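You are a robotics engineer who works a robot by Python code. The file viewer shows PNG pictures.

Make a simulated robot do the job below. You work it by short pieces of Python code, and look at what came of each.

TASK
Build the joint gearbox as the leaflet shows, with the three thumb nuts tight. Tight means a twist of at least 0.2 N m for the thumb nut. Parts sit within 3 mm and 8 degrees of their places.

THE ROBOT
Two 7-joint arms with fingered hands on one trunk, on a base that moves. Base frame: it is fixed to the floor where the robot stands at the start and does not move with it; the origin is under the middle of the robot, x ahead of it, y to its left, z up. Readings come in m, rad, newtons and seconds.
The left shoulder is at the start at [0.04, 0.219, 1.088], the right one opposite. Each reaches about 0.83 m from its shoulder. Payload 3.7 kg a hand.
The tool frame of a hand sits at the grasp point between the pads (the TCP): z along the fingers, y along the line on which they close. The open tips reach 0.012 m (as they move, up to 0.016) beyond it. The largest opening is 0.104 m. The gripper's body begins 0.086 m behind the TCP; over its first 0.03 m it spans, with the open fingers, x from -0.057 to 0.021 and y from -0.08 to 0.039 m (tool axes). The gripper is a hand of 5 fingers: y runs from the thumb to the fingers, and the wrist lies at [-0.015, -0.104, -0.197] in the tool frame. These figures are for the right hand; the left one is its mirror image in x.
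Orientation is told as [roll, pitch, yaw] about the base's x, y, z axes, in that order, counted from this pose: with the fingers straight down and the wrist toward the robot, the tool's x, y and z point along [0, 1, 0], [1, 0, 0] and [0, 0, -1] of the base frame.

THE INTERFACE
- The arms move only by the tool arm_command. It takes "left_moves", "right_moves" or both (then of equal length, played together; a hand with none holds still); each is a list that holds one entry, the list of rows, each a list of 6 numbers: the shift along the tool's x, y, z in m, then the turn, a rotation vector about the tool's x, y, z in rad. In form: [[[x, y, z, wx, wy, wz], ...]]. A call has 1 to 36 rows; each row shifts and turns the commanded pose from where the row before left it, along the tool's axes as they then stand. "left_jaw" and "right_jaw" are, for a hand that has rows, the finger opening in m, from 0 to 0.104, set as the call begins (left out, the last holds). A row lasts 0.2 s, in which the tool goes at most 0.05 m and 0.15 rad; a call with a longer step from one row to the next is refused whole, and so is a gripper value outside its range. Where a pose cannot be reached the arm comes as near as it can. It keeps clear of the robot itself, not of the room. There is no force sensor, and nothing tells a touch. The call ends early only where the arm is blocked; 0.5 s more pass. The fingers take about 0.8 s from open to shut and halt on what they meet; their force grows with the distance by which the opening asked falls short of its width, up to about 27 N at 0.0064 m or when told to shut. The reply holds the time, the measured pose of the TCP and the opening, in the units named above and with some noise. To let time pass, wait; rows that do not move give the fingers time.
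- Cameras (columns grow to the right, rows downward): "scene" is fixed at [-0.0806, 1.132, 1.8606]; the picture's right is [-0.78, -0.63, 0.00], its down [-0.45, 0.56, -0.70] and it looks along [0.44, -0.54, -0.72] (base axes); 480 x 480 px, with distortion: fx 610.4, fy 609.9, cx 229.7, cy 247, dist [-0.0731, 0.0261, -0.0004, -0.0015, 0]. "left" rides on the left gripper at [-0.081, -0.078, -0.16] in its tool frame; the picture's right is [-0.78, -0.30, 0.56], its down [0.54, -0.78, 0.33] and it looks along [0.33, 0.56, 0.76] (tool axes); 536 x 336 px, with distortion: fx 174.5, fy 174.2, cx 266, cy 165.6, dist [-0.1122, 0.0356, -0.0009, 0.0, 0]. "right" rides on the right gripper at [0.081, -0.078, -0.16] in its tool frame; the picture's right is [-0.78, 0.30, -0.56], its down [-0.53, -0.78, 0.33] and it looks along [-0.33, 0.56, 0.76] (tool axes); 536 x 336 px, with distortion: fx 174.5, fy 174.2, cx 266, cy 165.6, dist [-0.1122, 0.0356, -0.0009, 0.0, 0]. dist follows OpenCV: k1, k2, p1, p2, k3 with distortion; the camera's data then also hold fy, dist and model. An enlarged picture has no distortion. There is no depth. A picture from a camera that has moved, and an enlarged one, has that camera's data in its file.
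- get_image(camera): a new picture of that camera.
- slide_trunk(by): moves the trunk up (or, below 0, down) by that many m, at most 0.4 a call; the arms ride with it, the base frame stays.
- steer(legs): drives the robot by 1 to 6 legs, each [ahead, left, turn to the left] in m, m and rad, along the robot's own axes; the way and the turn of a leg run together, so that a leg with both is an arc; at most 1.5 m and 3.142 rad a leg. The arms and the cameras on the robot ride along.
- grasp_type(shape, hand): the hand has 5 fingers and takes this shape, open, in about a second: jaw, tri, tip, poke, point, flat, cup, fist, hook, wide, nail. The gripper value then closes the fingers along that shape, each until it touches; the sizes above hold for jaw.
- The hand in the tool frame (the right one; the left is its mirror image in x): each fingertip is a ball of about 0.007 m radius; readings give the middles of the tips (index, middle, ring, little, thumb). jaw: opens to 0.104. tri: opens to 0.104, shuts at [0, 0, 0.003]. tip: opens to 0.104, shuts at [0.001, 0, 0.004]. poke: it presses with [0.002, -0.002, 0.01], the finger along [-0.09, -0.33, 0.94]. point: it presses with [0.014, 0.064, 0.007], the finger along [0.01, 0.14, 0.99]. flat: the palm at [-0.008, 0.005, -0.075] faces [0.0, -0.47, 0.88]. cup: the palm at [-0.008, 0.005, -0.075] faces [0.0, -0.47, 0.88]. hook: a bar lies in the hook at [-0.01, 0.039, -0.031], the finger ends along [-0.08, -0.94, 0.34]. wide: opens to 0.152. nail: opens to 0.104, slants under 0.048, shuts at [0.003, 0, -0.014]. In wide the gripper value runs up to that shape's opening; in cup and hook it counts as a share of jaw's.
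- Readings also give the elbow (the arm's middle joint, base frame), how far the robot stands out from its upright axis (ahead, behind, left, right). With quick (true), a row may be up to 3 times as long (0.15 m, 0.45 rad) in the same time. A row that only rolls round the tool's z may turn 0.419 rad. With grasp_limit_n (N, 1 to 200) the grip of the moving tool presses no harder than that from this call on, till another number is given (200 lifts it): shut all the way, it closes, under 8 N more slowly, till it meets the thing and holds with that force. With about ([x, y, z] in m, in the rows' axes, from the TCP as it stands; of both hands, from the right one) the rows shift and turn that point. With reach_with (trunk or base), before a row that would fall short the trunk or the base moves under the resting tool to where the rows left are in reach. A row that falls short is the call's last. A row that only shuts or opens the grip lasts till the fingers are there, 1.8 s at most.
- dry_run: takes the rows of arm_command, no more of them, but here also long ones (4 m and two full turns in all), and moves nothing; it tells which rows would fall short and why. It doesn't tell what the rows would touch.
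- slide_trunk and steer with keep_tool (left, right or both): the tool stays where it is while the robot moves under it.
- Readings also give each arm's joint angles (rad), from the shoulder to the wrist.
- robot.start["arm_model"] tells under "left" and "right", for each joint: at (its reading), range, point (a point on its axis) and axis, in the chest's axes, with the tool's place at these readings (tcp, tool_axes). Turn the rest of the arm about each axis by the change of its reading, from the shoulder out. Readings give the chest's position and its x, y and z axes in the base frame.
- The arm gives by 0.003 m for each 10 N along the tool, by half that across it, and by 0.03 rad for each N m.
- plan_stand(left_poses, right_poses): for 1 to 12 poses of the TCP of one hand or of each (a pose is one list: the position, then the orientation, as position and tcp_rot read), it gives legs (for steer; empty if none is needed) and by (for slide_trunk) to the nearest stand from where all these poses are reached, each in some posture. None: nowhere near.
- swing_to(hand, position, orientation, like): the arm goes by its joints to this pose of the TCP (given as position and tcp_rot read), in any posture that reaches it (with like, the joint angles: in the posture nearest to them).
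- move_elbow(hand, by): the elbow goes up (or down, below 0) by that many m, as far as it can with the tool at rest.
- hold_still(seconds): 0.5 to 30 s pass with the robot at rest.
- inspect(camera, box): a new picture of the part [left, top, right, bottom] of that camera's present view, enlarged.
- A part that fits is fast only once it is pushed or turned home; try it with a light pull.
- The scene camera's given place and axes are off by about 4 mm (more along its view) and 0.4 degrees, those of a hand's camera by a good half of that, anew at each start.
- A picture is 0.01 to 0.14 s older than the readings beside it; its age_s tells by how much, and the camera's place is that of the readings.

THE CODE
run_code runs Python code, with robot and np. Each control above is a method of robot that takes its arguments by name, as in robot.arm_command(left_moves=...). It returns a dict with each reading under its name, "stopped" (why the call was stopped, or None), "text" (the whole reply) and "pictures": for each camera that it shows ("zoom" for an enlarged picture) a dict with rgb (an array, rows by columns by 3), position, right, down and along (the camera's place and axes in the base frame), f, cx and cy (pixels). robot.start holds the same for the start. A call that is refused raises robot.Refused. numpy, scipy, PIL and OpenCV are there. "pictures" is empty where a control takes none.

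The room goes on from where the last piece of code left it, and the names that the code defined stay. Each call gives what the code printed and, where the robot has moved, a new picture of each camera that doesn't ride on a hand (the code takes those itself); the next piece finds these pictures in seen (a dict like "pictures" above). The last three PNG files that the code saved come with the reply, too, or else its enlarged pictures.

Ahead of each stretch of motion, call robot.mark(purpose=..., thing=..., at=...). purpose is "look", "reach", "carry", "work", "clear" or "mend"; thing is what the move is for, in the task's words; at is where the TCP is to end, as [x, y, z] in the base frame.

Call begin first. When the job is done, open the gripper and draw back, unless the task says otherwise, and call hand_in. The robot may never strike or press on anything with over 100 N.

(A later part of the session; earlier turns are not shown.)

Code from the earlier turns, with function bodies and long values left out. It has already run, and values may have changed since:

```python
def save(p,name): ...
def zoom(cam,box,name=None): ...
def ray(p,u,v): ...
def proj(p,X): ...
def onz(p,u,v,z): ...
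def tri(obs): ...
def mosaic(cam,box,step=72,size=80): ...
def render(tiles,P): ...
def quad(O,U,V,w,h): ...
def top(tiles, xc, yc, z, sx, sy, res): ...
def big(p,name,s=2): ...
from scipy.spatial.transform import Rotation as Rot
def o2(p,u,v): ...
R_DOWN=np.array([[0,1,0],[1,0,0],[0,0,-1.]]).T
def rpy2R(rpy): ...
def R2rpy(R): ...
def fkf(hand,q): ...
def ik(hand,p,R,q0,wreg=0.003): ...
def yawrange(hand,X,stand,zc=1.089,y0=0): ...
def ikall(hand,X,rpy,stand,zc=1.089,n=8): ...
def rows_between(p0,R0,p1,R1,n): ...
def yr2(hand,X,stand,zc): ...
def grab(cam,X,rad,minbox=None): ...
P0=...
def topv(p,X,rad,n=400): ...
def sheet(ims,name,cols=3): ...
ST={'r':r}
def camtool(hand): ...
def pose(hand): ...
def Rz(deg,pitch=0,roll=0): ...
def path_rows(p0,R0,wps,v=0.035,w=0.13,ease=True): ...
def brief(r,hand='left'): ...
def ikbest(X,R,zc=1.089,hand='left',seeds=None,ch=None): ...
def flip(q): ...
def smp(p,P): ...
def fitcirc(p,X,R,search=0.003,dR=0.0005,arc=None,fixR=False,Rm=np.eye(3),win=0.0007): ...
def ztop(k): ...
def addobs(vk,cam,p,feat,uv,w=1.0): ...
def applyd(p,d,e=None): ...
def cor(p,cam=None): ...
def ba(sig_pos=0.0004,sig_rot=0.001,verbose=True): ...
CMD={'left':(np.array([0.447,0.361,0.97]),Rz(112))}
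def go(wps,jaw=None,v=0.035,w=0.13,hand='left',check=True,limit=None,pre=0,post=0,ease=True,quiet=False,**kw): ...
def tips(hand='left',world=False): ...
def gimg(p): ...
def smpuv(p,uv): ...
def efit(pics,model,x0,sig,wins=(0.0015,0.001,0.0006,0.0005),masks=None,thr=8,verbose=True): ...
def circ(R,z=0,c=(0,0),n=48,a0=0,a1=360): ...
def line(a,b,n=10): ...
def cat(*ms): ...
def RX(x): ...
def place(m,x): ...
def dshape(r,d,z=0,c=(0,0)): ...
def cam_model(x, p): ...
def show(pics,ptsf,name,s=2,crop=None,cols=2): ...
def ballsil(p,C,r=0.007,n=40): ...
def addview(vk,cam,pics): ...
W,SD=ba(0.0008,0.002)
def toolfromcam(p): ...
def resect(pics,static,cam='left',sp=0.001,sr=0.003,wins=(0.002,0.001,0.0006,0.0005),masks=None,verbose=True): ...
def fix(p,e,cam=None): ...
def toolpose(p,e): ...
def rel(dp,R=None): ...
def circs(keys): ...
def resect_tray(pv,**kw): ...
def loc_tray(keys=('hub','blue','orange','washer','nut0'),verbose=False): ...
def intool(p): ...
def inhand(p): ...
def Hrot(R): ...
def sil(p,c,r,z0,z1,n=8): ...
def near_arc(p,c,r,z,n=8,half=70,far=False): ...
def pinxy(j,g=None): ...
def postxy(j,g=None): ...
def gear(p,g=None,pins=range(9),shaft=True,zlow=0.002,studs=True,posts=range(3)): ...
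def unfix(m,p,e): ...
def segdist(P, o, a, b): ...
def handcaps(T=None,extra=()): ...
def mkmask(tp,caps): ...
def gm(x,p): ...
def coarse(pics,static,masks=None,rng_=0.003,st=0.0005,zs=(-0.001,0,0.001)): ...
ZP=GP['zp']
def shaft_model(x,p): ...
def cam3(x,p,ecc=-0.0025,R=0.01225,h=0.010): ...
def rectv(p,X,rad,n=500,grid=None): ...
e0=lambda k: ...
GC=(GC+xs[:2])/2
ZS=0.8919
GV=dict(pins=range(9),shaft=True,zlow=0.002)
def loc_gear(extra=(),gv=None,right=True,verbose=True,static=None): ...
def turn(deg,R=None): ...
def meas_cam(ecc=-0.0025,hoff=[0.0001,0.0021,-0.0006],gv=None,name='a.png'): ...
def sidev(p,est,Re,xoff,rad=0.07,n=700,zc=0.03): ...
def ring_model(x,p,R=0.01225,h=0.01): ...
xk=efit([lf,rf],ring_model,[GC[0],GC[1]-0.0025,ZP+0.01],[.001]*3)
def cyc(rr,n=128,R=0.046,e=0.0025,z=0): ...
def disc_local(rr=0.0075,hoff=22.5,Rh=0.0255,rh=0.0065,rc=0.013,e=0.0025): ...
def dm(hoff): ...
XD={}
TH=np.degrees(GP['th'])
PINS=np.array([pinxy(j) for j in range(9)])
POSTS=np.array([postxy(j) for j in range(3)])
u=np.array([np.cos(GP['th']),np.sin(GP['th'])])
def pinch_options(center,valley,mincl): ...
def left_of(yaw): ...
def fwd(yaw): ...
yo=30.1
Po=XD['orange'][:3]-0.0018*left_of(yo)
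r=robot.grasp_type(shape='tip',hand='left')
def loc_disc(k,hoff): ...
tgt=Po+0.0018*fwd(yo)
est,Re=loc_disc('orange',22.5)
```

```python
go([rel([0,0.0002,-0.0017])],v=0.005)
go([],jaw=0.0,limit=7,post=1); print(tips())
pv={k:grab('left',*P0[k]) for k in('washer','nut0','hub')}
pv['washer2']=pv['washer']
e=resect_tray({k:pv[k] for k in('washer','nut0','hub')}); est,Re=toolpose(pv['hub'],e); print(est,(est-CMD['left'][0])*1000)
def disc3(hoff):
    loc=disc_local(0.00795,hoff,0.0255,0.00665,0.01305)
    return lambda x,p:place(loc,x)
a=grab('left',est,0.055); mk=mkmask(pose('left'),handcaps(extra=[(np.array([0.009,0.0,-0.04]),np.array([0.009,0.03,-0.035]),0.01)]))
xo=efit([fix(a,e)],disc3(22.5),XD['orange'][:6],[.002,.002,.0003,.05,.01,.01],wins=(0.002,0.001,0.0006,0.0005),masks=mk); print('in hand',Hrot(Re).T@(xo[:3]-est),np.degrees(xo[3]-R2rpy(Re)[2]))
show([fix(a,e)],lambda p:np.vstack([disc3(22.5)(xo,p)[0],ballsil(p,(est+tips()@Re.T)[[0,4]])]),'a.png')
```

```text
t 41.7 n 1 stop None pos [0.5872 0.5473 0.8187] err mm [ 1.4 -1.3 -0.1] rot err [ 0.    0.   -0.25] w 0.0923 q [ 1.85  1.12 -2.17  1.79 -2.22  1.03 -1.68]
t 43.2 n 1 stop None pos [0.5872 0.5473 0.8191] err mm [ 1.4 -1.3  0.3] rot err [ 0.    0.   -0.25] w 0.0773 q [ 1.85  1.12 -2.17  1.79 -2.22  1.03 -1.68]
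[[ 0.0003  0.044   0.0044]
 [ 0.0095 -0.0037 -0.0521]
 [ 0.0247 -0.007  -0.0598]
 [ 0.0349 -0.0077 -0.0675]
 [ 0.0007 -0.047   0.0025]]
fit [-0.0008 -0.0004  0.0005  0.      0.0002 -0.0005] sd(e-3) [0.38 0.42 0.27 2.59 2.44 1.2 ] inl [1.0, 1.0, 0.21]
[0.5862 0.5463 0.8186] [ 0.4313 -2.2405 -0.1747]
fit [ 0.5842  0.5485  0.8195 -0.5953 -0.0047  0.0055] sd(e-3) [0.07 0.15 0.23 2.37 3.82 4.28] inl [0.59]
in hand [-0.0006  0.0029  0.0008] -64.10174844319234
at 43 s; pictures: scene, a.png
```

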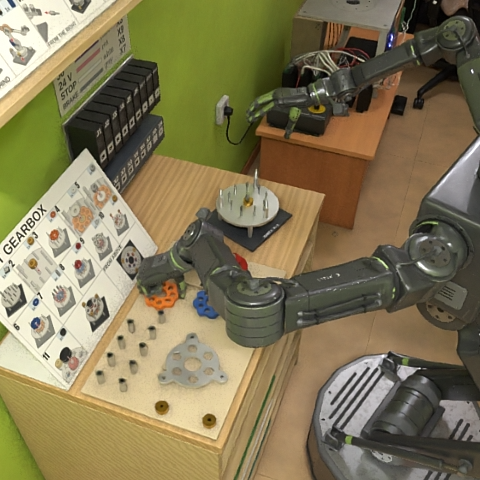

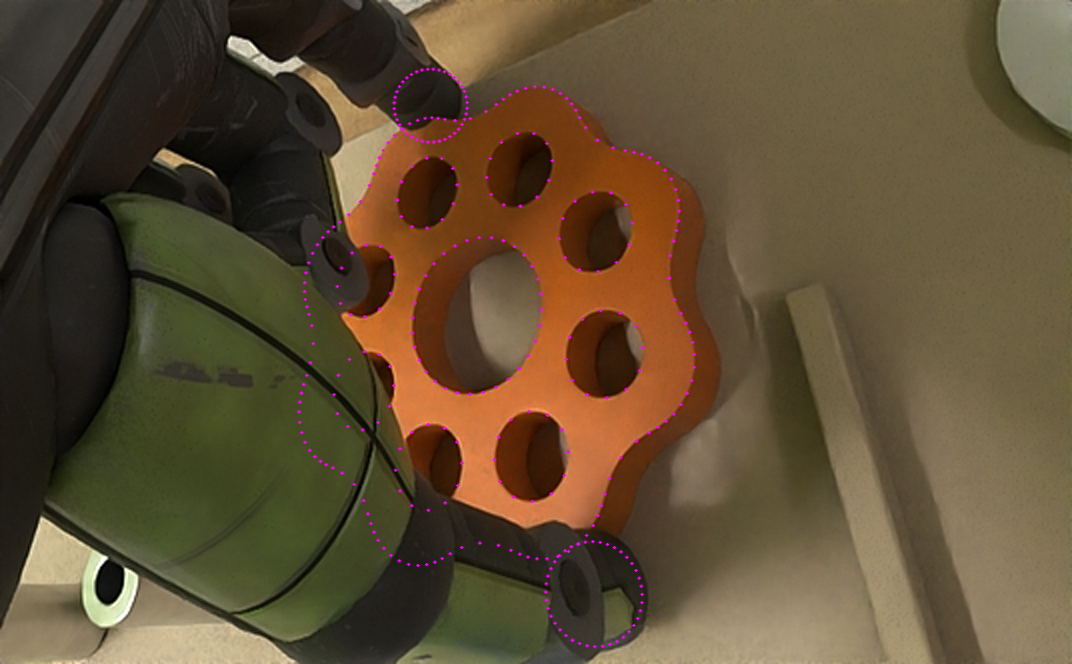

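```python
xin=np.r_[Hrot(Re).T@(xo[:3]-est),xo[3]-R2rpy(Re)[2],0,0]
CURL=[(np.array([0.009,0.0,-0.04]),np.array([0.009,0.03,-0.035]),0.01)]
def disc_inhand(xin,hoff,name='a.png'):
    a=grab('left',pose('left')[0],0.055); ah=inhand(a); mk=mkmask((np.zeros(3),R_DOWN),handcaps(extra=CURL))
    x=efit([ah],disc3(hoff),xin,[.002,.002,.002,.05,.05,.05],wins=(0.002,0.0015,0.001,0.0006,0.0005),masks=mk); print('mm',(x[:3]*1000).round(2),'deg',np.degrees(x[3:]).round(2))
    show([ah],lambda p:disc3(hoff)(x,p)[0],name); return x
robot.mark(purpose='carry',thing='orange disc',at=[0.594,0.222,0.87])
go([rel([0,0,0.025])],v=0.008); print(tips()[[0,4]])
xin=disc_inhand(xin,22.5)
```

```text
t 44.5 n 5 stop None pos [0.5861 0.5497 0.8438] err mm [ 0.3  1.1 -0. ] rot err [ 0.    0.   -0.25] w 0.0749 q [ 1.9   1.13 -2.14  1.8  -2.17  1.08 -1.73]
[[-0.0004  0.043   0.0036]
 [ 0.0007 -0.047   0.0025]]
fit [-0.001   0.0028  0.0007 -1.1209 -0.0132  0.0061] sd(e-3) [0.18 0.17 0.36 2.47 4.96 4.67] inl [0.57]
mm [-1.05  2.84  0.74] deg [-64.22  -0.76   0.35]
at 45 s; pictures: scene, a.png
```

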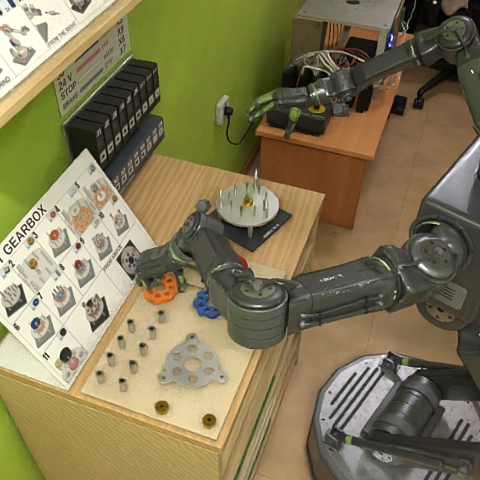

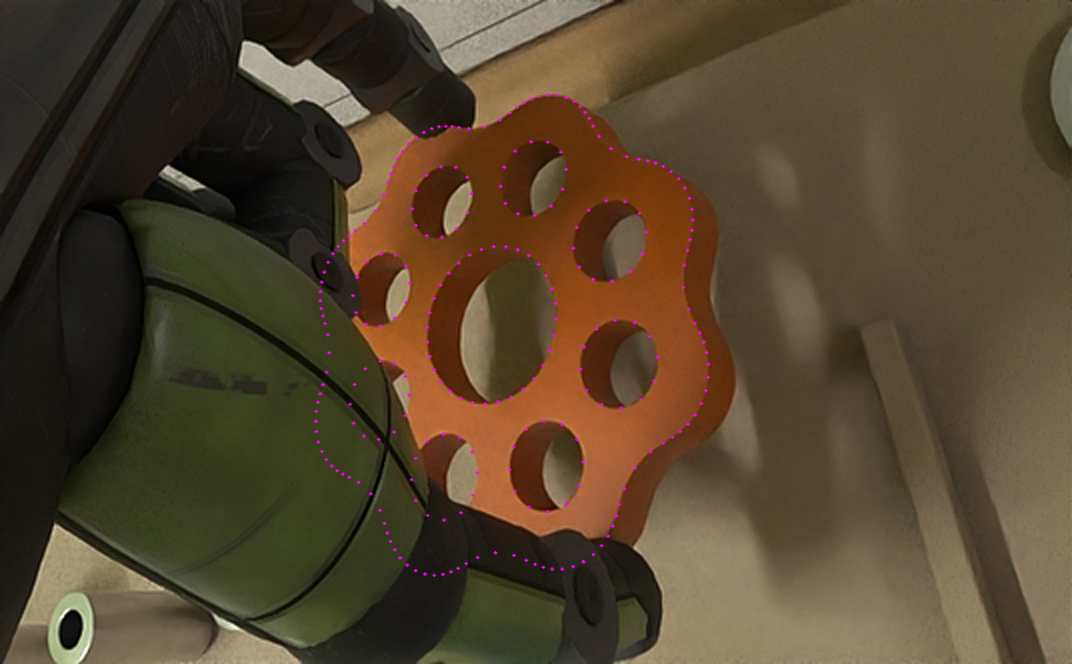

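```python
def place_pose(xin,center,valley,ztop_):
    yaw=valley-np.degrees(xin[3]); R=Rz(yaw); return np.r_[center[:2],ztop_]-Hrot(R)@xin[:3],R,yaw
hov,Rp,yaw=place_pose(xin,xk,TH+45,ZS+0.014); print(hov,yaw)
for t in([0,0.0437,0.004],[0.0004,-0.047,0.0025]): q=hov+Rp@t; print(np.sort(np.linalg.norm(PINS-q[:2],axis=1))[:2]*1000)
OFFG=np.array([0.0003,0.0012,0.001])
robot.mark(purpose='carry',thing='orange disc',at=[float(v) for v in hov])
go([([0.586,0.53,0.90],Rz(29)),([0.59,0.38,0.955],Rz(24)),([hov[0],hov[1]+0.012,0.95],Rp),(hov+OFFG+[0,0,0.02],Rp),(hov+OFFG,Rp)],v=0.03)
def disc_caps(x):
    return [(np.array([0.0,-0.005,0.004]),np.array([0.0,0.005,0.004]),0.04)]
def meas_disc(xin,hoff,center,valley,zlow=0.002,name='a.png',shaft=False):
    ex=CURL+[(np.array([0.003+dx,-0.03*s,0.004]),np.array([0.003+dx,0.03*s,0.004]),0.012) for dx,s in((0,1),(0.017,0.85),(-0.017,0.85),(0.031,0.4),(-0.031,0.4))]
    g=loc_gear(ex,dict(GV,shaft=shaft,zlow=zlow),verbose=True); est,Re=g['tool']
    lf=fix(grab('left',est,0.055),g['left']); rf=fix(grab('right',est-[-0.01,0,0.005],0.04),g['right'])
    loc=disc_local(0.00795,hoff,0.0255,0.00665,0.01305); m=lambda x,p:place(loc,x)
    Rw=Hrot(Re)@RX(xin); yw=xin[3]+R2rpy(Re)[2]; tl=Rot.from_matrix(Rw@Rot.from_euler('z',-yw).as_matrix()).as_rotvec()
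    x0=np.r_[est+Hrot(Re)@xin[:3],yw,tl[:2]]; mk=mkmask((est,Re),handcaps(extra=CURL))
    x=efit([lf,rf],m,x0,[.0015,.0015,.0015,.03,.03,.03],wins=(0.0015,0.001,0.0006,0.0005),masks=mk)
    bot=x[:3]+RX(x)@[0,0,-0.01]; dv=(np.degrees(x[3])-valley+22.5)%45-22.5
    print('bottom centre - target xy (mm)',((bot[:2]-center[:2])*1000).round(2),'bottom over plate',round((bot[2]-ZP)*1000,2),'angle err',round(dv,2),'tilt',np.degrees(x[4:]).round(2))
    Rn=Hrot(Re).T@RX(x); yi=x[3]-R2rpy(Re)[2]; xi=np.r_[Hrot(Re).T@(x[:3]-est),yi,Rot.from_matrix(Rn@Rot.from_euler('z',-yi).as_matrix()).as_rotvec()[:2]]; print('in hand',(xi[:3]*1000).round(2),np.degrees(xi[3:]).round(2))
    print('tips to pins',[np.sort(np.linalg.norm(PINS-q[:2],axis=1))[0].round(4) for q in (est+tips()@Re.T)[[0,4]]])
    show([lf,rf],lambda p:m(x,p)[0],name,cols=1); return x,xi,bot,dv
x,xin,bot,dv=meas_disc(xin,22.5,xk,TH)
```

```text
[0.5945 0.2208 0.9052] 18.60080486110266
[13.7845 17.6909]
[12.1882 20.4326]
t 48.2 n 16 stop None pos [0.5956 0.2214 0.9076] err mm [ 0.8 -0.6  1.4] rot err [-0.15  0.25 -0.09] w 0.0727 q [ 1.9   0.36 -1.92  1.74 -1.95  1.38 -1.38]
fit [ 0.0006 -0.0001  0.0004  0.001   0.004  -0.0003] sd(e-3) [0.34 0.38 0.24 1.94 1.52 1.25] inl [0.36]
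true [0.5945 0.2191 0.9071] true-cmd mm [-0.3 -2.9  0.9] rot [ 0.05  0.32 -0.07]
fit [ 0.     -0.0004  0.0004 -0.0003  0.0009  0.0005] sd(e-3) [0.32 0.23 0.37 1.38 1.26 1.02] inl [0.27]
fit [ 0.5932  0.2217  0.9076 -0.7864 -0.0222  0.0065] sd(e-3) [0.03 0.07 0.04 1.6  1.12 1.46] inl [0.57, 0.73]
bottom centre - target xy (mm) [ 0.52 -1.65] bottom over plate 38.79 angle err 0.56 tilt [-1.27  0.37]
in hand [-0.41  2.88  0.5 ] [-63.59  -1.24   0.47]
tips to pins [np.float64(0.0155), np.float64(0.0135)]
at 48 s; pictures: scene, a.png
```

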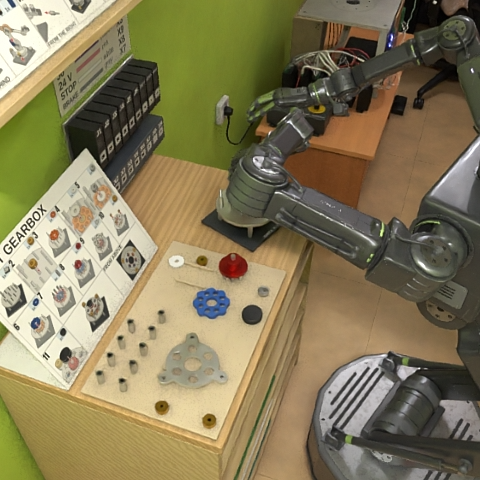

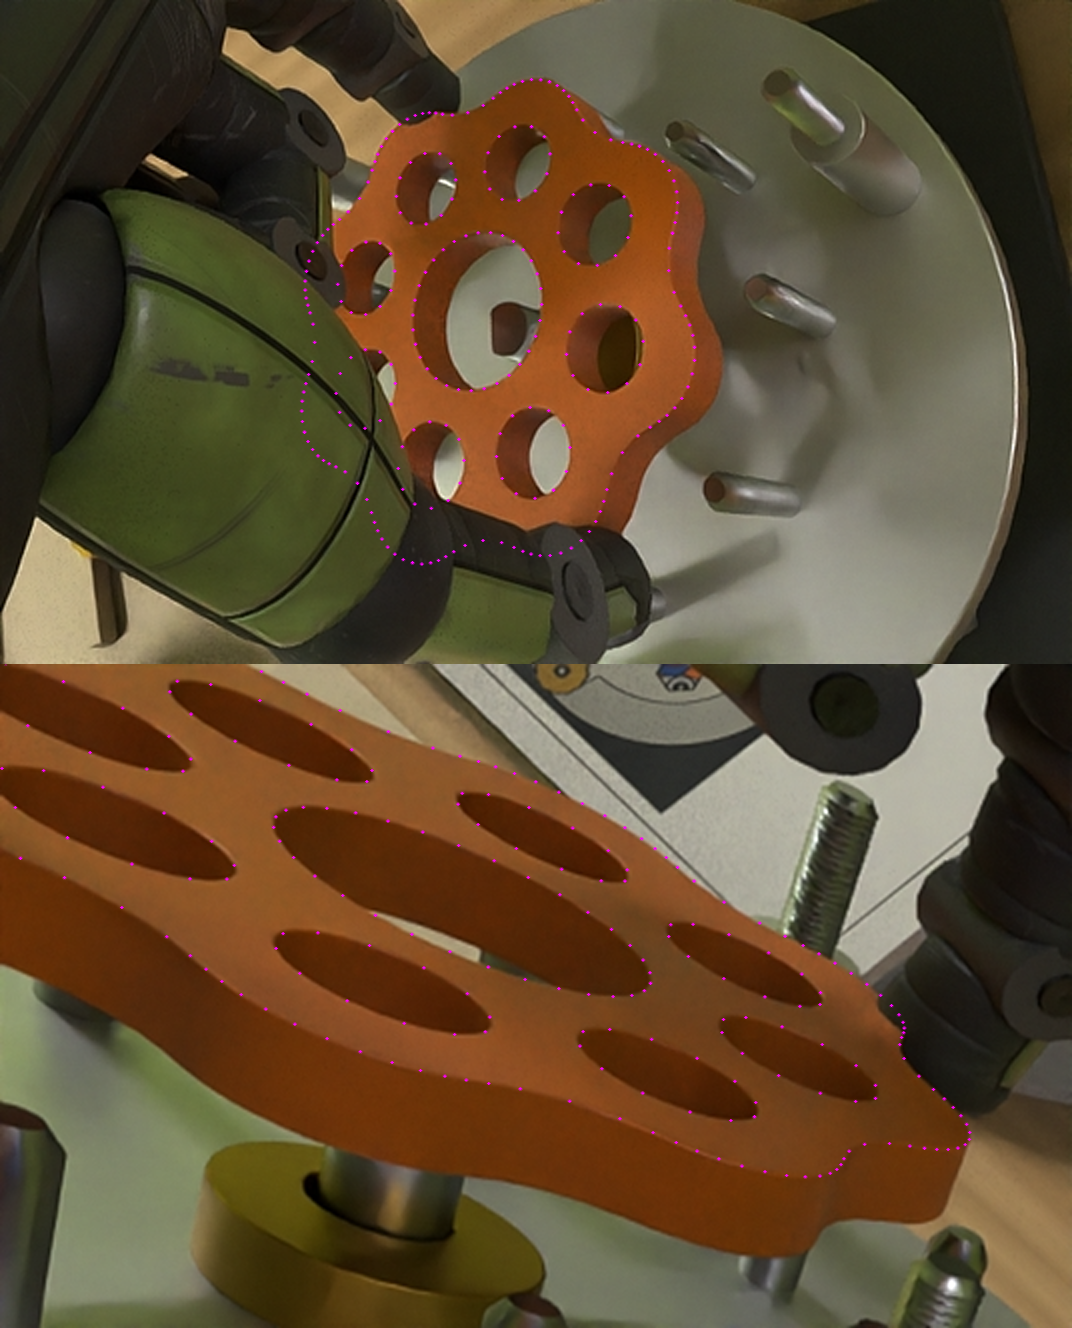

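```python
def tiltR(x,deg,frac=1.0): return Rot.from_rotvec([-frac*x[4],-frac*x[5],0]).as_matrix()@turn(deg)
Rn=tiltR(x,-0.5,0.9); d=np.r_[xk[:2]-bot[:2],0]
go([rel(d+[0,0,-0.005],Rn),rel(d+[0,0,-0.0268],Rn)],v=0.007); print(tips()[[0,1,4]])
x,xin,bot,dv=meas_disc(xin,22.5,xk,TH,zlow=0.02)
```

```text
t 50.3 n 5 stop None pos [0.5959 0.2239 0.8789] err mm [ 1.6  0.2 -0.5] rot err [-0.13  0.18 -0.05] w 0.0727 q [ 1.87  0.35 -1.98  1.74 -2.01  1.34 -1.34]
[[-0.0004  0.043   0.0036]
 [ 0.0087 -0.0021 -0.0589]
 [ 0.0007 -0.047   0.0025]]
fit [ 0.0003 -0.0004  0.0004  0.0014  0.0028  0.0004] sd(e-3) [0.31 0.33 0.21 1.92 1.49 1.29] inl [0.38]
true [0.5946 0.2226 0.878 ] true-cmd mm [ 0.4 -1.1 -1.3] rot [-0.12  0.24  0.03]
fit [-0.0002 -0.0003  0.0007 -0.0014 -0.0006 -0.0004] sd(e-3) [0.28 0.26 0.43 1.41 1.51 0.68] inl [0.28]
fit [ 0.5933  0.2251  0.8788 -0.7952 -0.0025 -0.0004] sd(e-3) [0.03 0.07 0.05 1.47 1.17 1.53] inl [0.58, 0.71]
bottom centre - target xy (mm) [0.75 1.89] bottom over plate 9.98 angle err 0.06 tilt [-0.14 -0.02]
in hand [-0.46  2.8   0.72] [-63.69  -1.09   0.43]
tips to pins [np.float64(0.0129), np.float64(0.0098)]
at 50 s; pictures: scene, a.png
```

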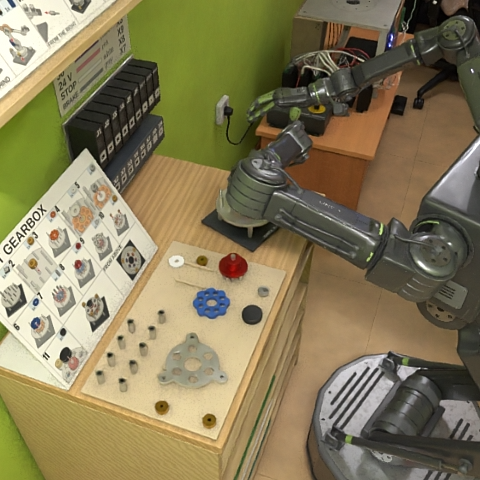

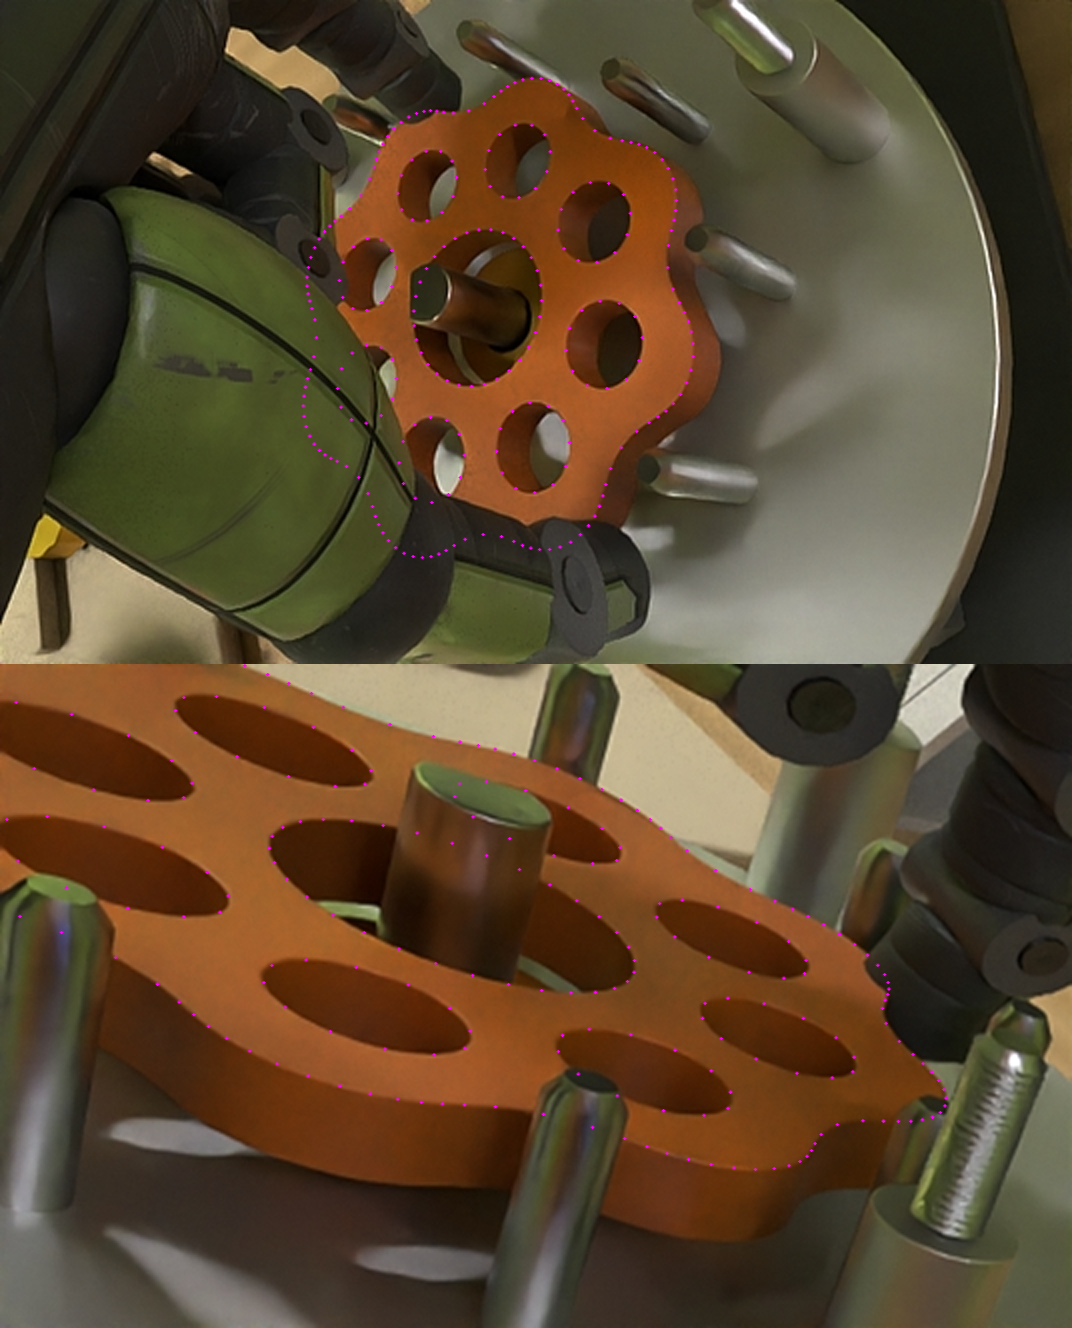

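```python
go([rel([-0.0008,-0.0019,0.0003])],v=0.005,post=1)
x,xin,bot,dv=meas_disc(xin,22.5,xk,TH,zlow=0.02)
```

```text
t 50.8 n 2 stop None pos [0.596  0.2213 0.8801] err mm [ 2.5 -0.5  0.4] rot err [-0.13  0.18 -0.05] w 0.0727 q [ 1.87  0.34 -1.97  1.74 -2.01  1.35 -1.34]
fit [ 0.0005 -0.0001  0.0002  0.0005  0.0034 -0.0002] sd(e-3) [0.3  0.34 0.23 1.97 1.58 1.31] inl [0.35]
true [0.5939 0.2209 0.8787] true-cmd mm [ 0.5 -0.9 -0.9] rot [-0.07  0.15 -0.01]
fit [-0.0002  0.0002  0.0007 -0.0018 -0.001  -0.0002] sd(e-3) [0.29 0.26 0.43 1.38 1.55 0.66] inl [0.26]
fit [ 0.5926  0.2233  0.8796 -0.7958 -0.0065 -0.0025] sd(e-3) [0.03 0.07 0.05 1.49 1.16 1.56] inl [0.56, 0.7]
bottom centre - target xy (mm) [0.04 0.11] bottom over plate 10.77 angle err 0.02 tilt [-0.37 -0.15]
in hand [-0.48  2.74  0.78] [-63.68  -1.36   0.48]
tips to pins [np.float64(0.0144), np.float64(0.012)]
at 51 s; pictures: scene, a.png
```

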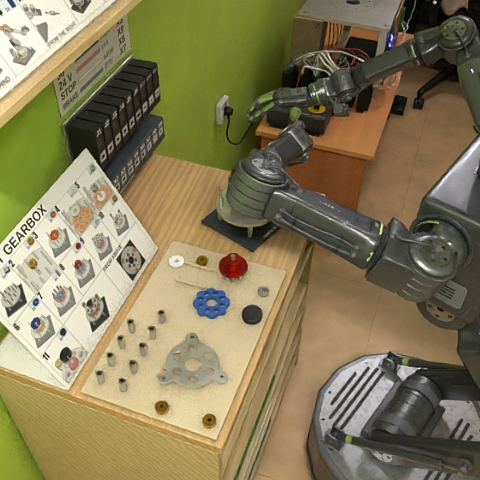

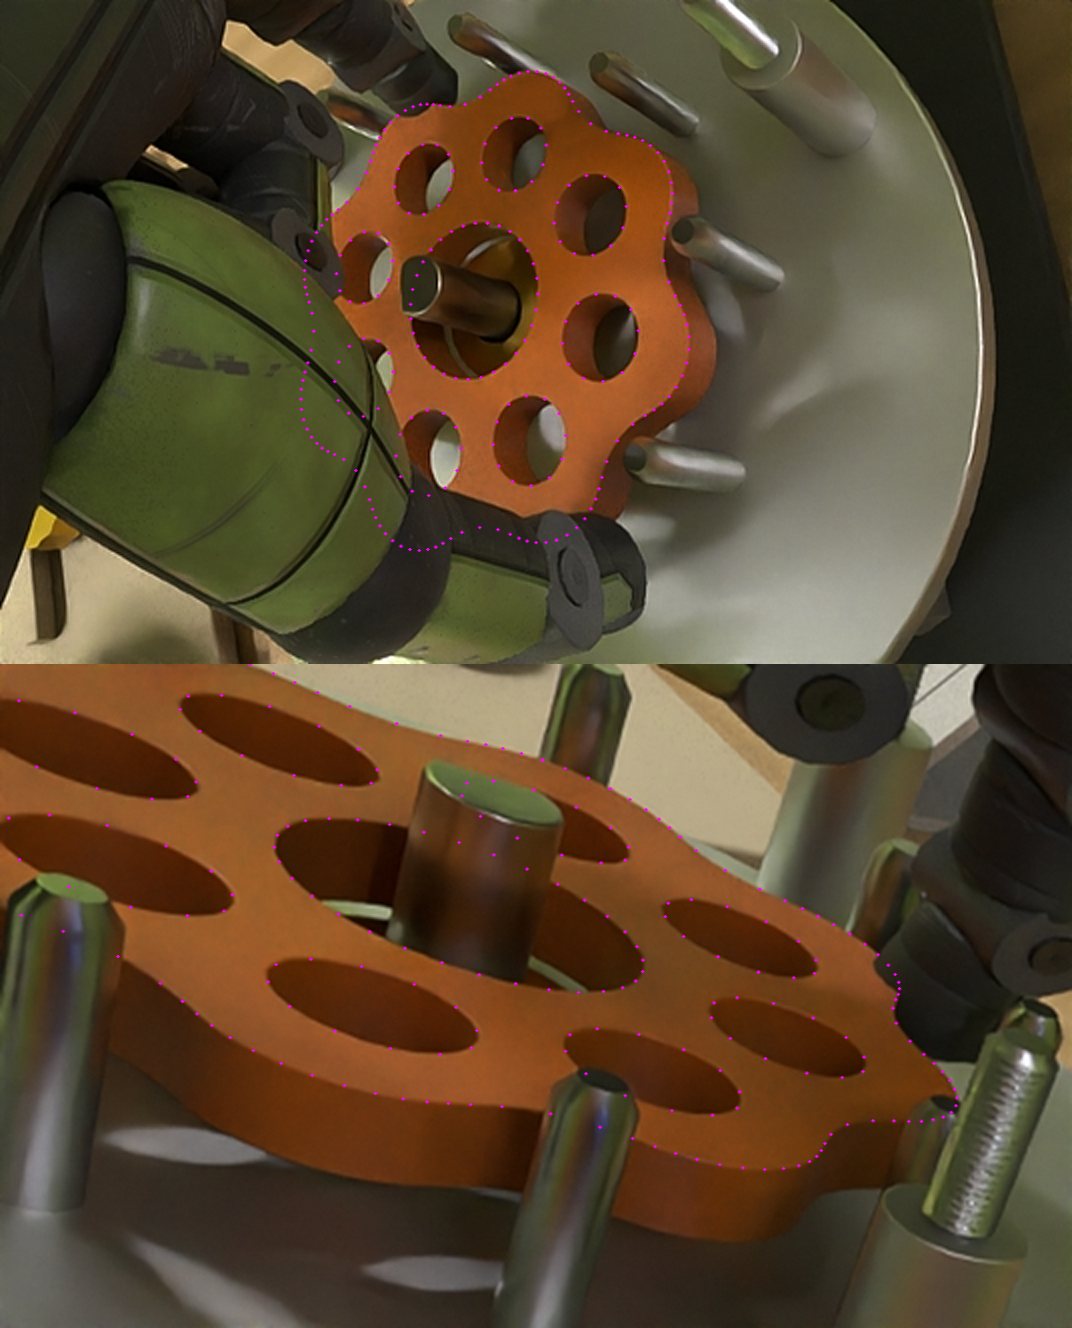

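```python
go([rel([-0.0001,0.0002,-0.0095])],v=0.003)
x,xin,bot,dv=meas_disc(xin,22.5,xk,TH,zlow=0.012)
```

```text
t 52.0 n 5 stop None pos [0.5943 0.2195 0.8741] err mm [ 0.9 -2.5  3.9] rot err [-0.28 -0.1  -0.22] w 0.0726 q [ 1.86  0.34 -1.98  1.74 -2.02  1.34 -1.32]
fit [ 0.0002 -0.0007  0.0002  0.002   0.0033  0.0009] sd(e-3) [0.31 0.35 0.23 2.09 1.54 1.33] inl [0.33]
true [0.5934 0.2192 0.8741] true-cmd mm [ 0.  -2.8  3.9] rot [-0.15 -0.03 -0.1 ]
fit [ 0.0001  0.001  -0.0004 -0.0005 -0.0009 -0.0003] sd(e-3) [0.27 0.26 0.39 1.36 1.46 0.68] inl [0.27]
fit [ 0.5935  0.2238  0.8728 -0.8089  0.0052 -0.0342] sd(e-3) [0.1  0.21 0.16 4.57 3.4  4.35] inl [0.11, 0.14]
bottom centre - target xy (mm) [1.25 0.64] bottom over plate 4.04 angle err -0.73 tilt [ 0.3  -1.96]
in hand [ 1.5   4.33 -1.35] [-64.34  -1.16  -1.3 ]
tips to pins [np.float64(0.0158), np.float64(0.013)]
at 52 s; pictures: scene, a.png
```

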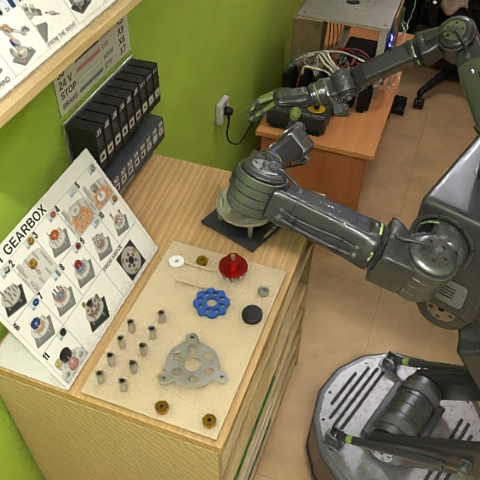

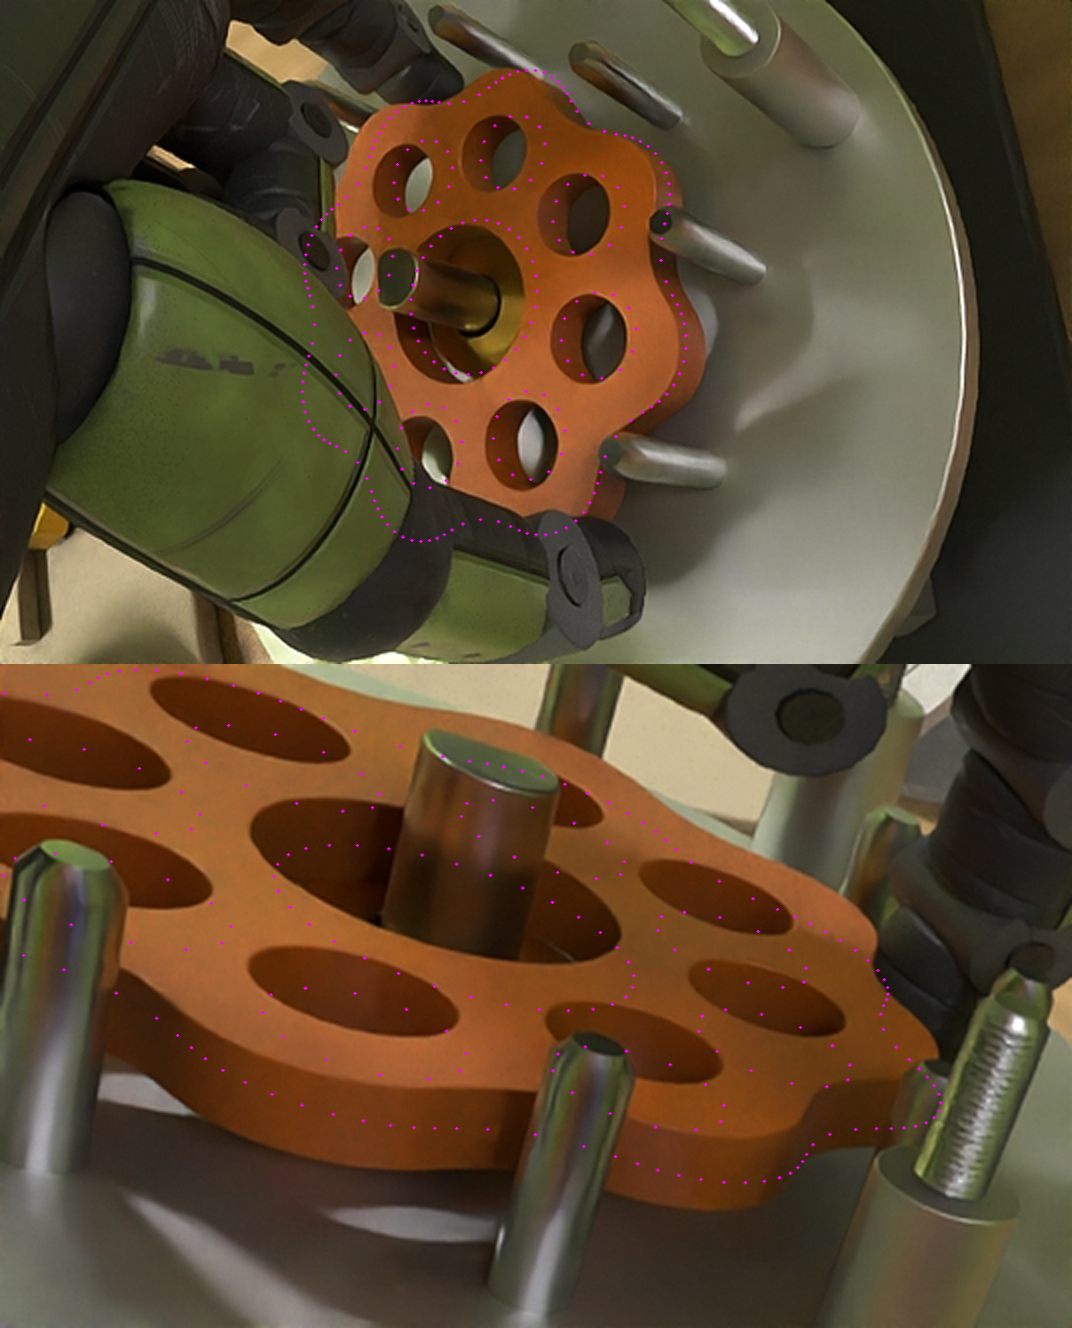

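```python
def ccoarse(pics,model,x0,steps,masks=None,iters=3):
    "coordinate search on edge response"
    x=np.array(x0,float)
    def score(xx):
        s=0
        for p in pics:
            P,T=model(xx,p); uv=proj(p,P); t=proj(p,P+T*1e-4)-uv; t/=np.linalg.norm(t,axis=1)[:,None]+1e-12; n=np.c_[t[:,1],-t[:,0]]
            d=np.nan_to_num(np.linalg.norm(smpuv(p,uv+n*2)-smpuv(p,uv-n*2),axis=-1)); s+=np.sqrt(d).sum()
        return s
    rg=np.random.default_rng(0); mu=x.copy(); sd=np.array(steps,float)
    for it in range(9):
        C=mu+rg.standard_normal((500 if it==0 else 200,len(x)))*sd; S=np.array([score(c) for c in C]); el=C[np.argsort(-S)[:12]]
        mu=el[:4].mean(0) ; sd=np.maximum(el.std(0)*0.9,np.array(steps)*0.03)
    return mu
ex=CURL+[(np.array([0.003+dx,-0.03*s,0.004]),np.array([0.003+dx,0.03*s,0.004]),0.012) for dx,s in((0,1),(0.017,0.85),(-0.017,0.85),(0.031,0.4),(-0.031,0.4))]
g=loc_gear(ex,dict(GV,shaft=False,zlow=0.015),verbose=False); est,Re=g['tool']
lf=fix(grab('left',est,0.055),g['left']); rf=fix(grab('right',est-[-0.01,0,0.005],0.04),g['right'])
m=disc3(22.5); x0=np.r_[xk[:2],0.878,np.radians(TH+45),0,0]
x1=ccoarse([lf,rf],m,x0,[.0015,.0015,.0015,.03,.05,.05]); print(x1)
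x=efit([lf,rf],m,x1,[.0015,.0015,.0015,.03,.03,.03],wins=(0.001,0.0006,0.0005),masks=mkmask((est,Re),handcaps(extra=CURL)))
bot=x[:3]+RX(x)@[0,0,-0.01]; print((bot-[*xk[:2],ZP])*1000,np.degrees(x[3:]),'in hand',Hrot(Re).T@(x[:3]-est)); print(tips()[[0,4]])
show([lf,rf],lambda p:m(x,p)[0],'a.png',cols=1)
```

```text
true [0.5934 0.2191 0.8741] true-cmd mm [ 0.  -2.8  4. ] rot [-0.17 -0.04 -0.11]
[ 0.5913  0.223   0.8781 -0.7807  0.0012 -0.0728]
fit [ 0.5913  0.2232  0.8781 -0.7776  0.004  -0.0697] sd(e-3) [0.03 0.07 0.06 1.48 1.24 1.62] inl [0.52, 0.68]
[-0.6126  0.0243  9.2873] [-44.5539   0.2299  -3.9942] in hand [-0.0007  0.0045  0.0039]
[[ 0.      0.0421  0.0046]
 [ 0.0005 -0.0465  0.0022]]
at 52 s; pictures: a.png
```

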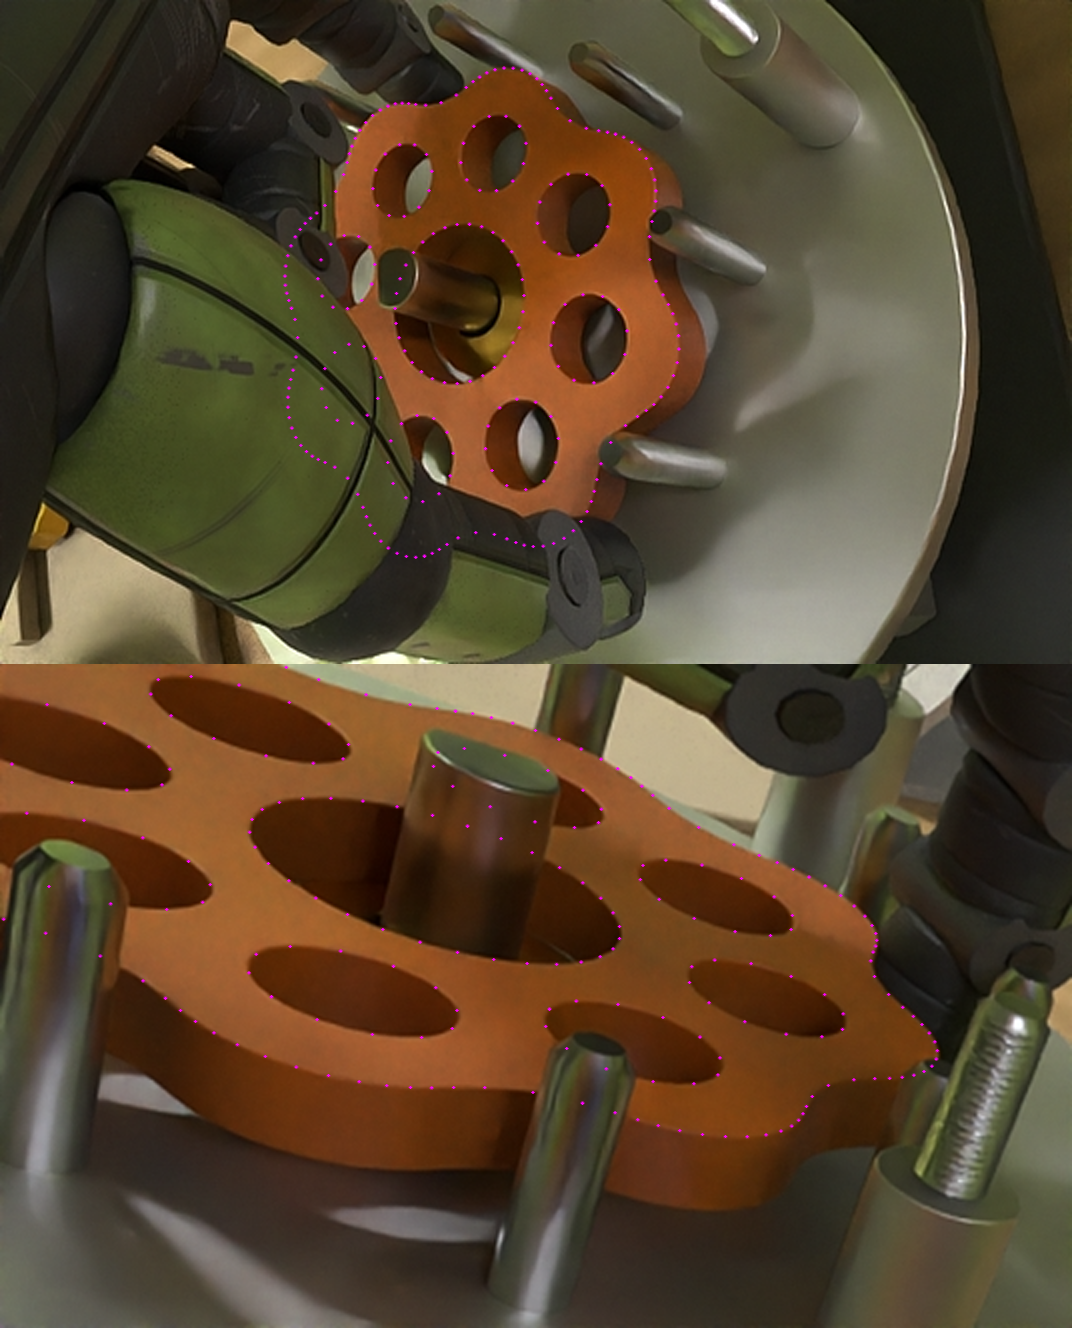

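```python
robot.mark(purpose='mend',thing='orange disc',at=[0.594,0.219,0.87])
Rn=Hrot(Re).T@RX(x); yi=x[3]-R2rpy(Re)[2]; xin=np.r_[Hrot(Re).T@(x[:3]-est),yi,Rot.from_matrix(Rn@Rot.from_euler('z',-yi).as_matrix()).as_rotvec()[:2]]
def meas_disc(xin,hoff,center,valley,zlow=0.002,name='a.png',shaft=False,wide=True):
    ex=CURL+[(np.array([0.003+dx,-0.03*s,0.004]),np.array([0.003+dx,0.03*s,0.004]),0.012) for dx,s in((0,1),(0.017,0.85),(-0.017,0.85),(0.031,0.4),(-0.031,0.4))]
    g=loc_gear(ex,dict(GV,shaft=shaft,zlow=zlow),verbose=False); est,Re=g['tool']
    lf=fix(grab('left',est,0.055),g['left']); rf=fix(grab('right',est-[-0.01,0,0.005],0.04),g['right']); m=disc3(hoff)
    Rw=Hrot(Re)@RX(xin); yw=xin[3]+R2rpy(Re)[2]; tl=Rot.from_matrix(Rw@Rot.from_euler('z',-yw).as_matrix()).as_rotvec()
    x0=np.r_[est+Hrot(Re)@xin[:3],yw,tl[:2]]; mk=mkmask((est,Re),handcaps(extra=CURL))
    if wide: x0=ccoarse([lf,rf],m,x0,[.001,.001,.001,.015,.025,.025])
    x=efit([lf,rf],m,x0,[.0015,.0015,.0015,.03,.03,.03],wins=(0.001,0.0006,0.0005),masks=mk)
    bot=x[:3]+RX(x)@[0,0,-0.01]; dv=(np.degrees(x[3])-valley+22.5)%45-22.5
    print('bottom centre - target xy (mm)',((bot[:2]-center[:2])*1000).round(2),'bottom over plate',round((bot[2]-ZP)*1000,2),'angle err',round(dv,2),'tilt',np.degrees(x[4:]).round(2))
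    Rn=Hrot(Re).T@RX(x); yi=x[3]-R2rpy(Re)[2]; xi=np.r_[Hrot(Re).T@(x[:3]-est),yi,Rot.from_matrix(Rn@Rot.from_euler('z',-yi).as_matrix()).as_rotvec()[:2]]; print('in hand',(xi[:3]*1000).round(2),np.degrees(xi[3:]).round(2))
    print('tips to pins',[np.sort(np.linalg.norm(PINS-q[:2],axis=1))[0].round(4) for q in (est+tips()@Re.T)[[0,4]]])
    show([lf,rf],lambda p:m(x,p)[0],name,cols=1); return x,xi,bot,dv
go([rel([0.0007,-0.0014,0.0042],turn(-0.8))],v=0.003,post=1)
x,xin,bot,dv=meas_disc(xin,22.5,xk,TH,zlow=0.015)
```

```text
t 52.6 n 3 stop None pos [0.5953 0.2204 0.8756] err mm [ 1.2 -0.2  1.2] rot err [-0.21 -0.14  0.06] w 0.0734 q [ 1.86  0.34 -1.98  1.74 -2.02  1.34 -1.33]
true [0.5936 0.2191 0.8745] true-cmd mm [-0.5 -1.5  0.2] rot [-0.05 -0.    0.16]
fit [ 0.5917  0.2235  0.8778 -0.7723 -0.0041 -0.0771] sd(e-3) [0.03 0.07 0.05 1.49 1.24 1.61] inl [0.53, 0.66]
bottom centre - target xy (mm) [-0.07  0.25] bottom over plate 9.0 angle err 1.37 tilt [-0.23 -4.42]
in hand [-0.39  4.8   3.17] [-61.7   -2.49  -3.48]
tips to pins [np.float64(0.0153), np.float64(0.0128)]
at 53 s; pictures: scene, a.png
```

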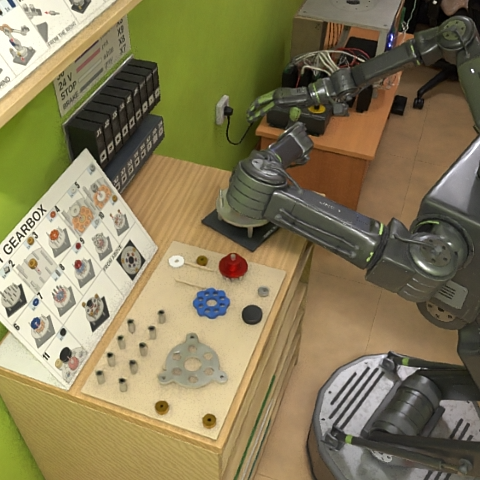

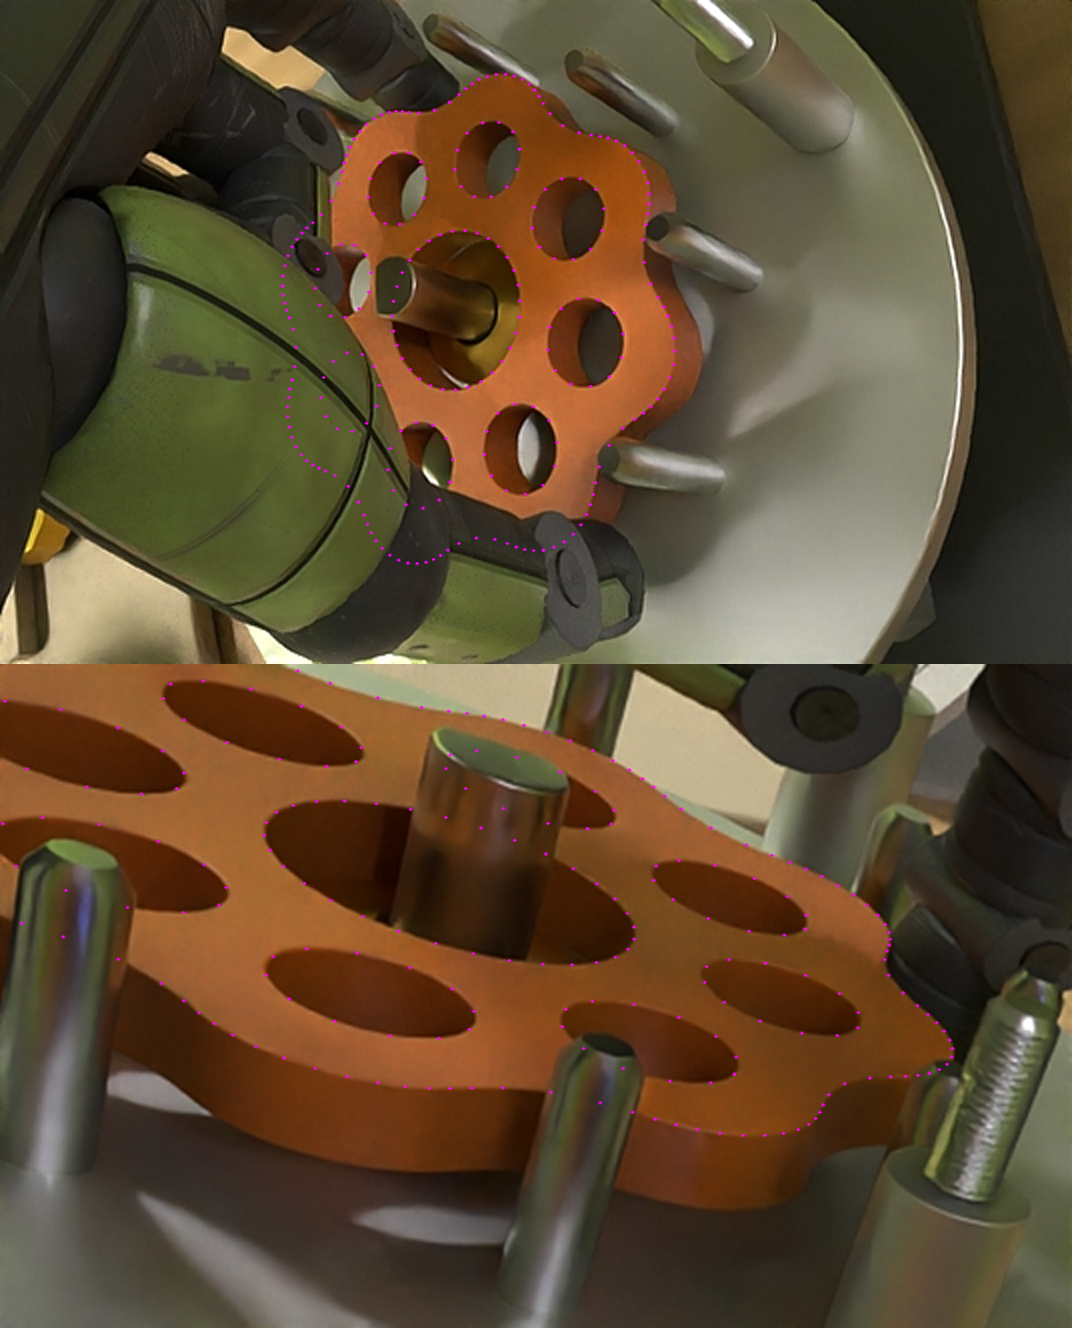

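```python
g=loc_gear(ex,dict(GV,shaft=False,zlow=0.015),verbose=False); est,Re=g['tool']
lf=fix(grab('left',[*xk[:2],0.872],0.015),g['left']); rf=fix(grab('right',[*xk[:2],0.874],0.015),g['right'])
def pts_(p): return np.vstack([circ(0.01225,ZP+0.01,xk[:2],30)[0],place(circ(0.01305,-0.01,(0,0),90),x)[0]])
show([lf,rf],pts_,'a.png',s=3,crop=330)
show([lf,rf],lambda p:pts_(p)[[0,15]],'b.png',s=3,crop=330)
big(zoom('right',[0,20,100,120]),'c.png')
```

```text
true [0.5936 0.2191 0.8745] true-cmd mm [-0.5 -1.5  0.1] rot [-0.05 -0.01  0.17]
at 53 s; pictures: a.png, b.png, c.png
```

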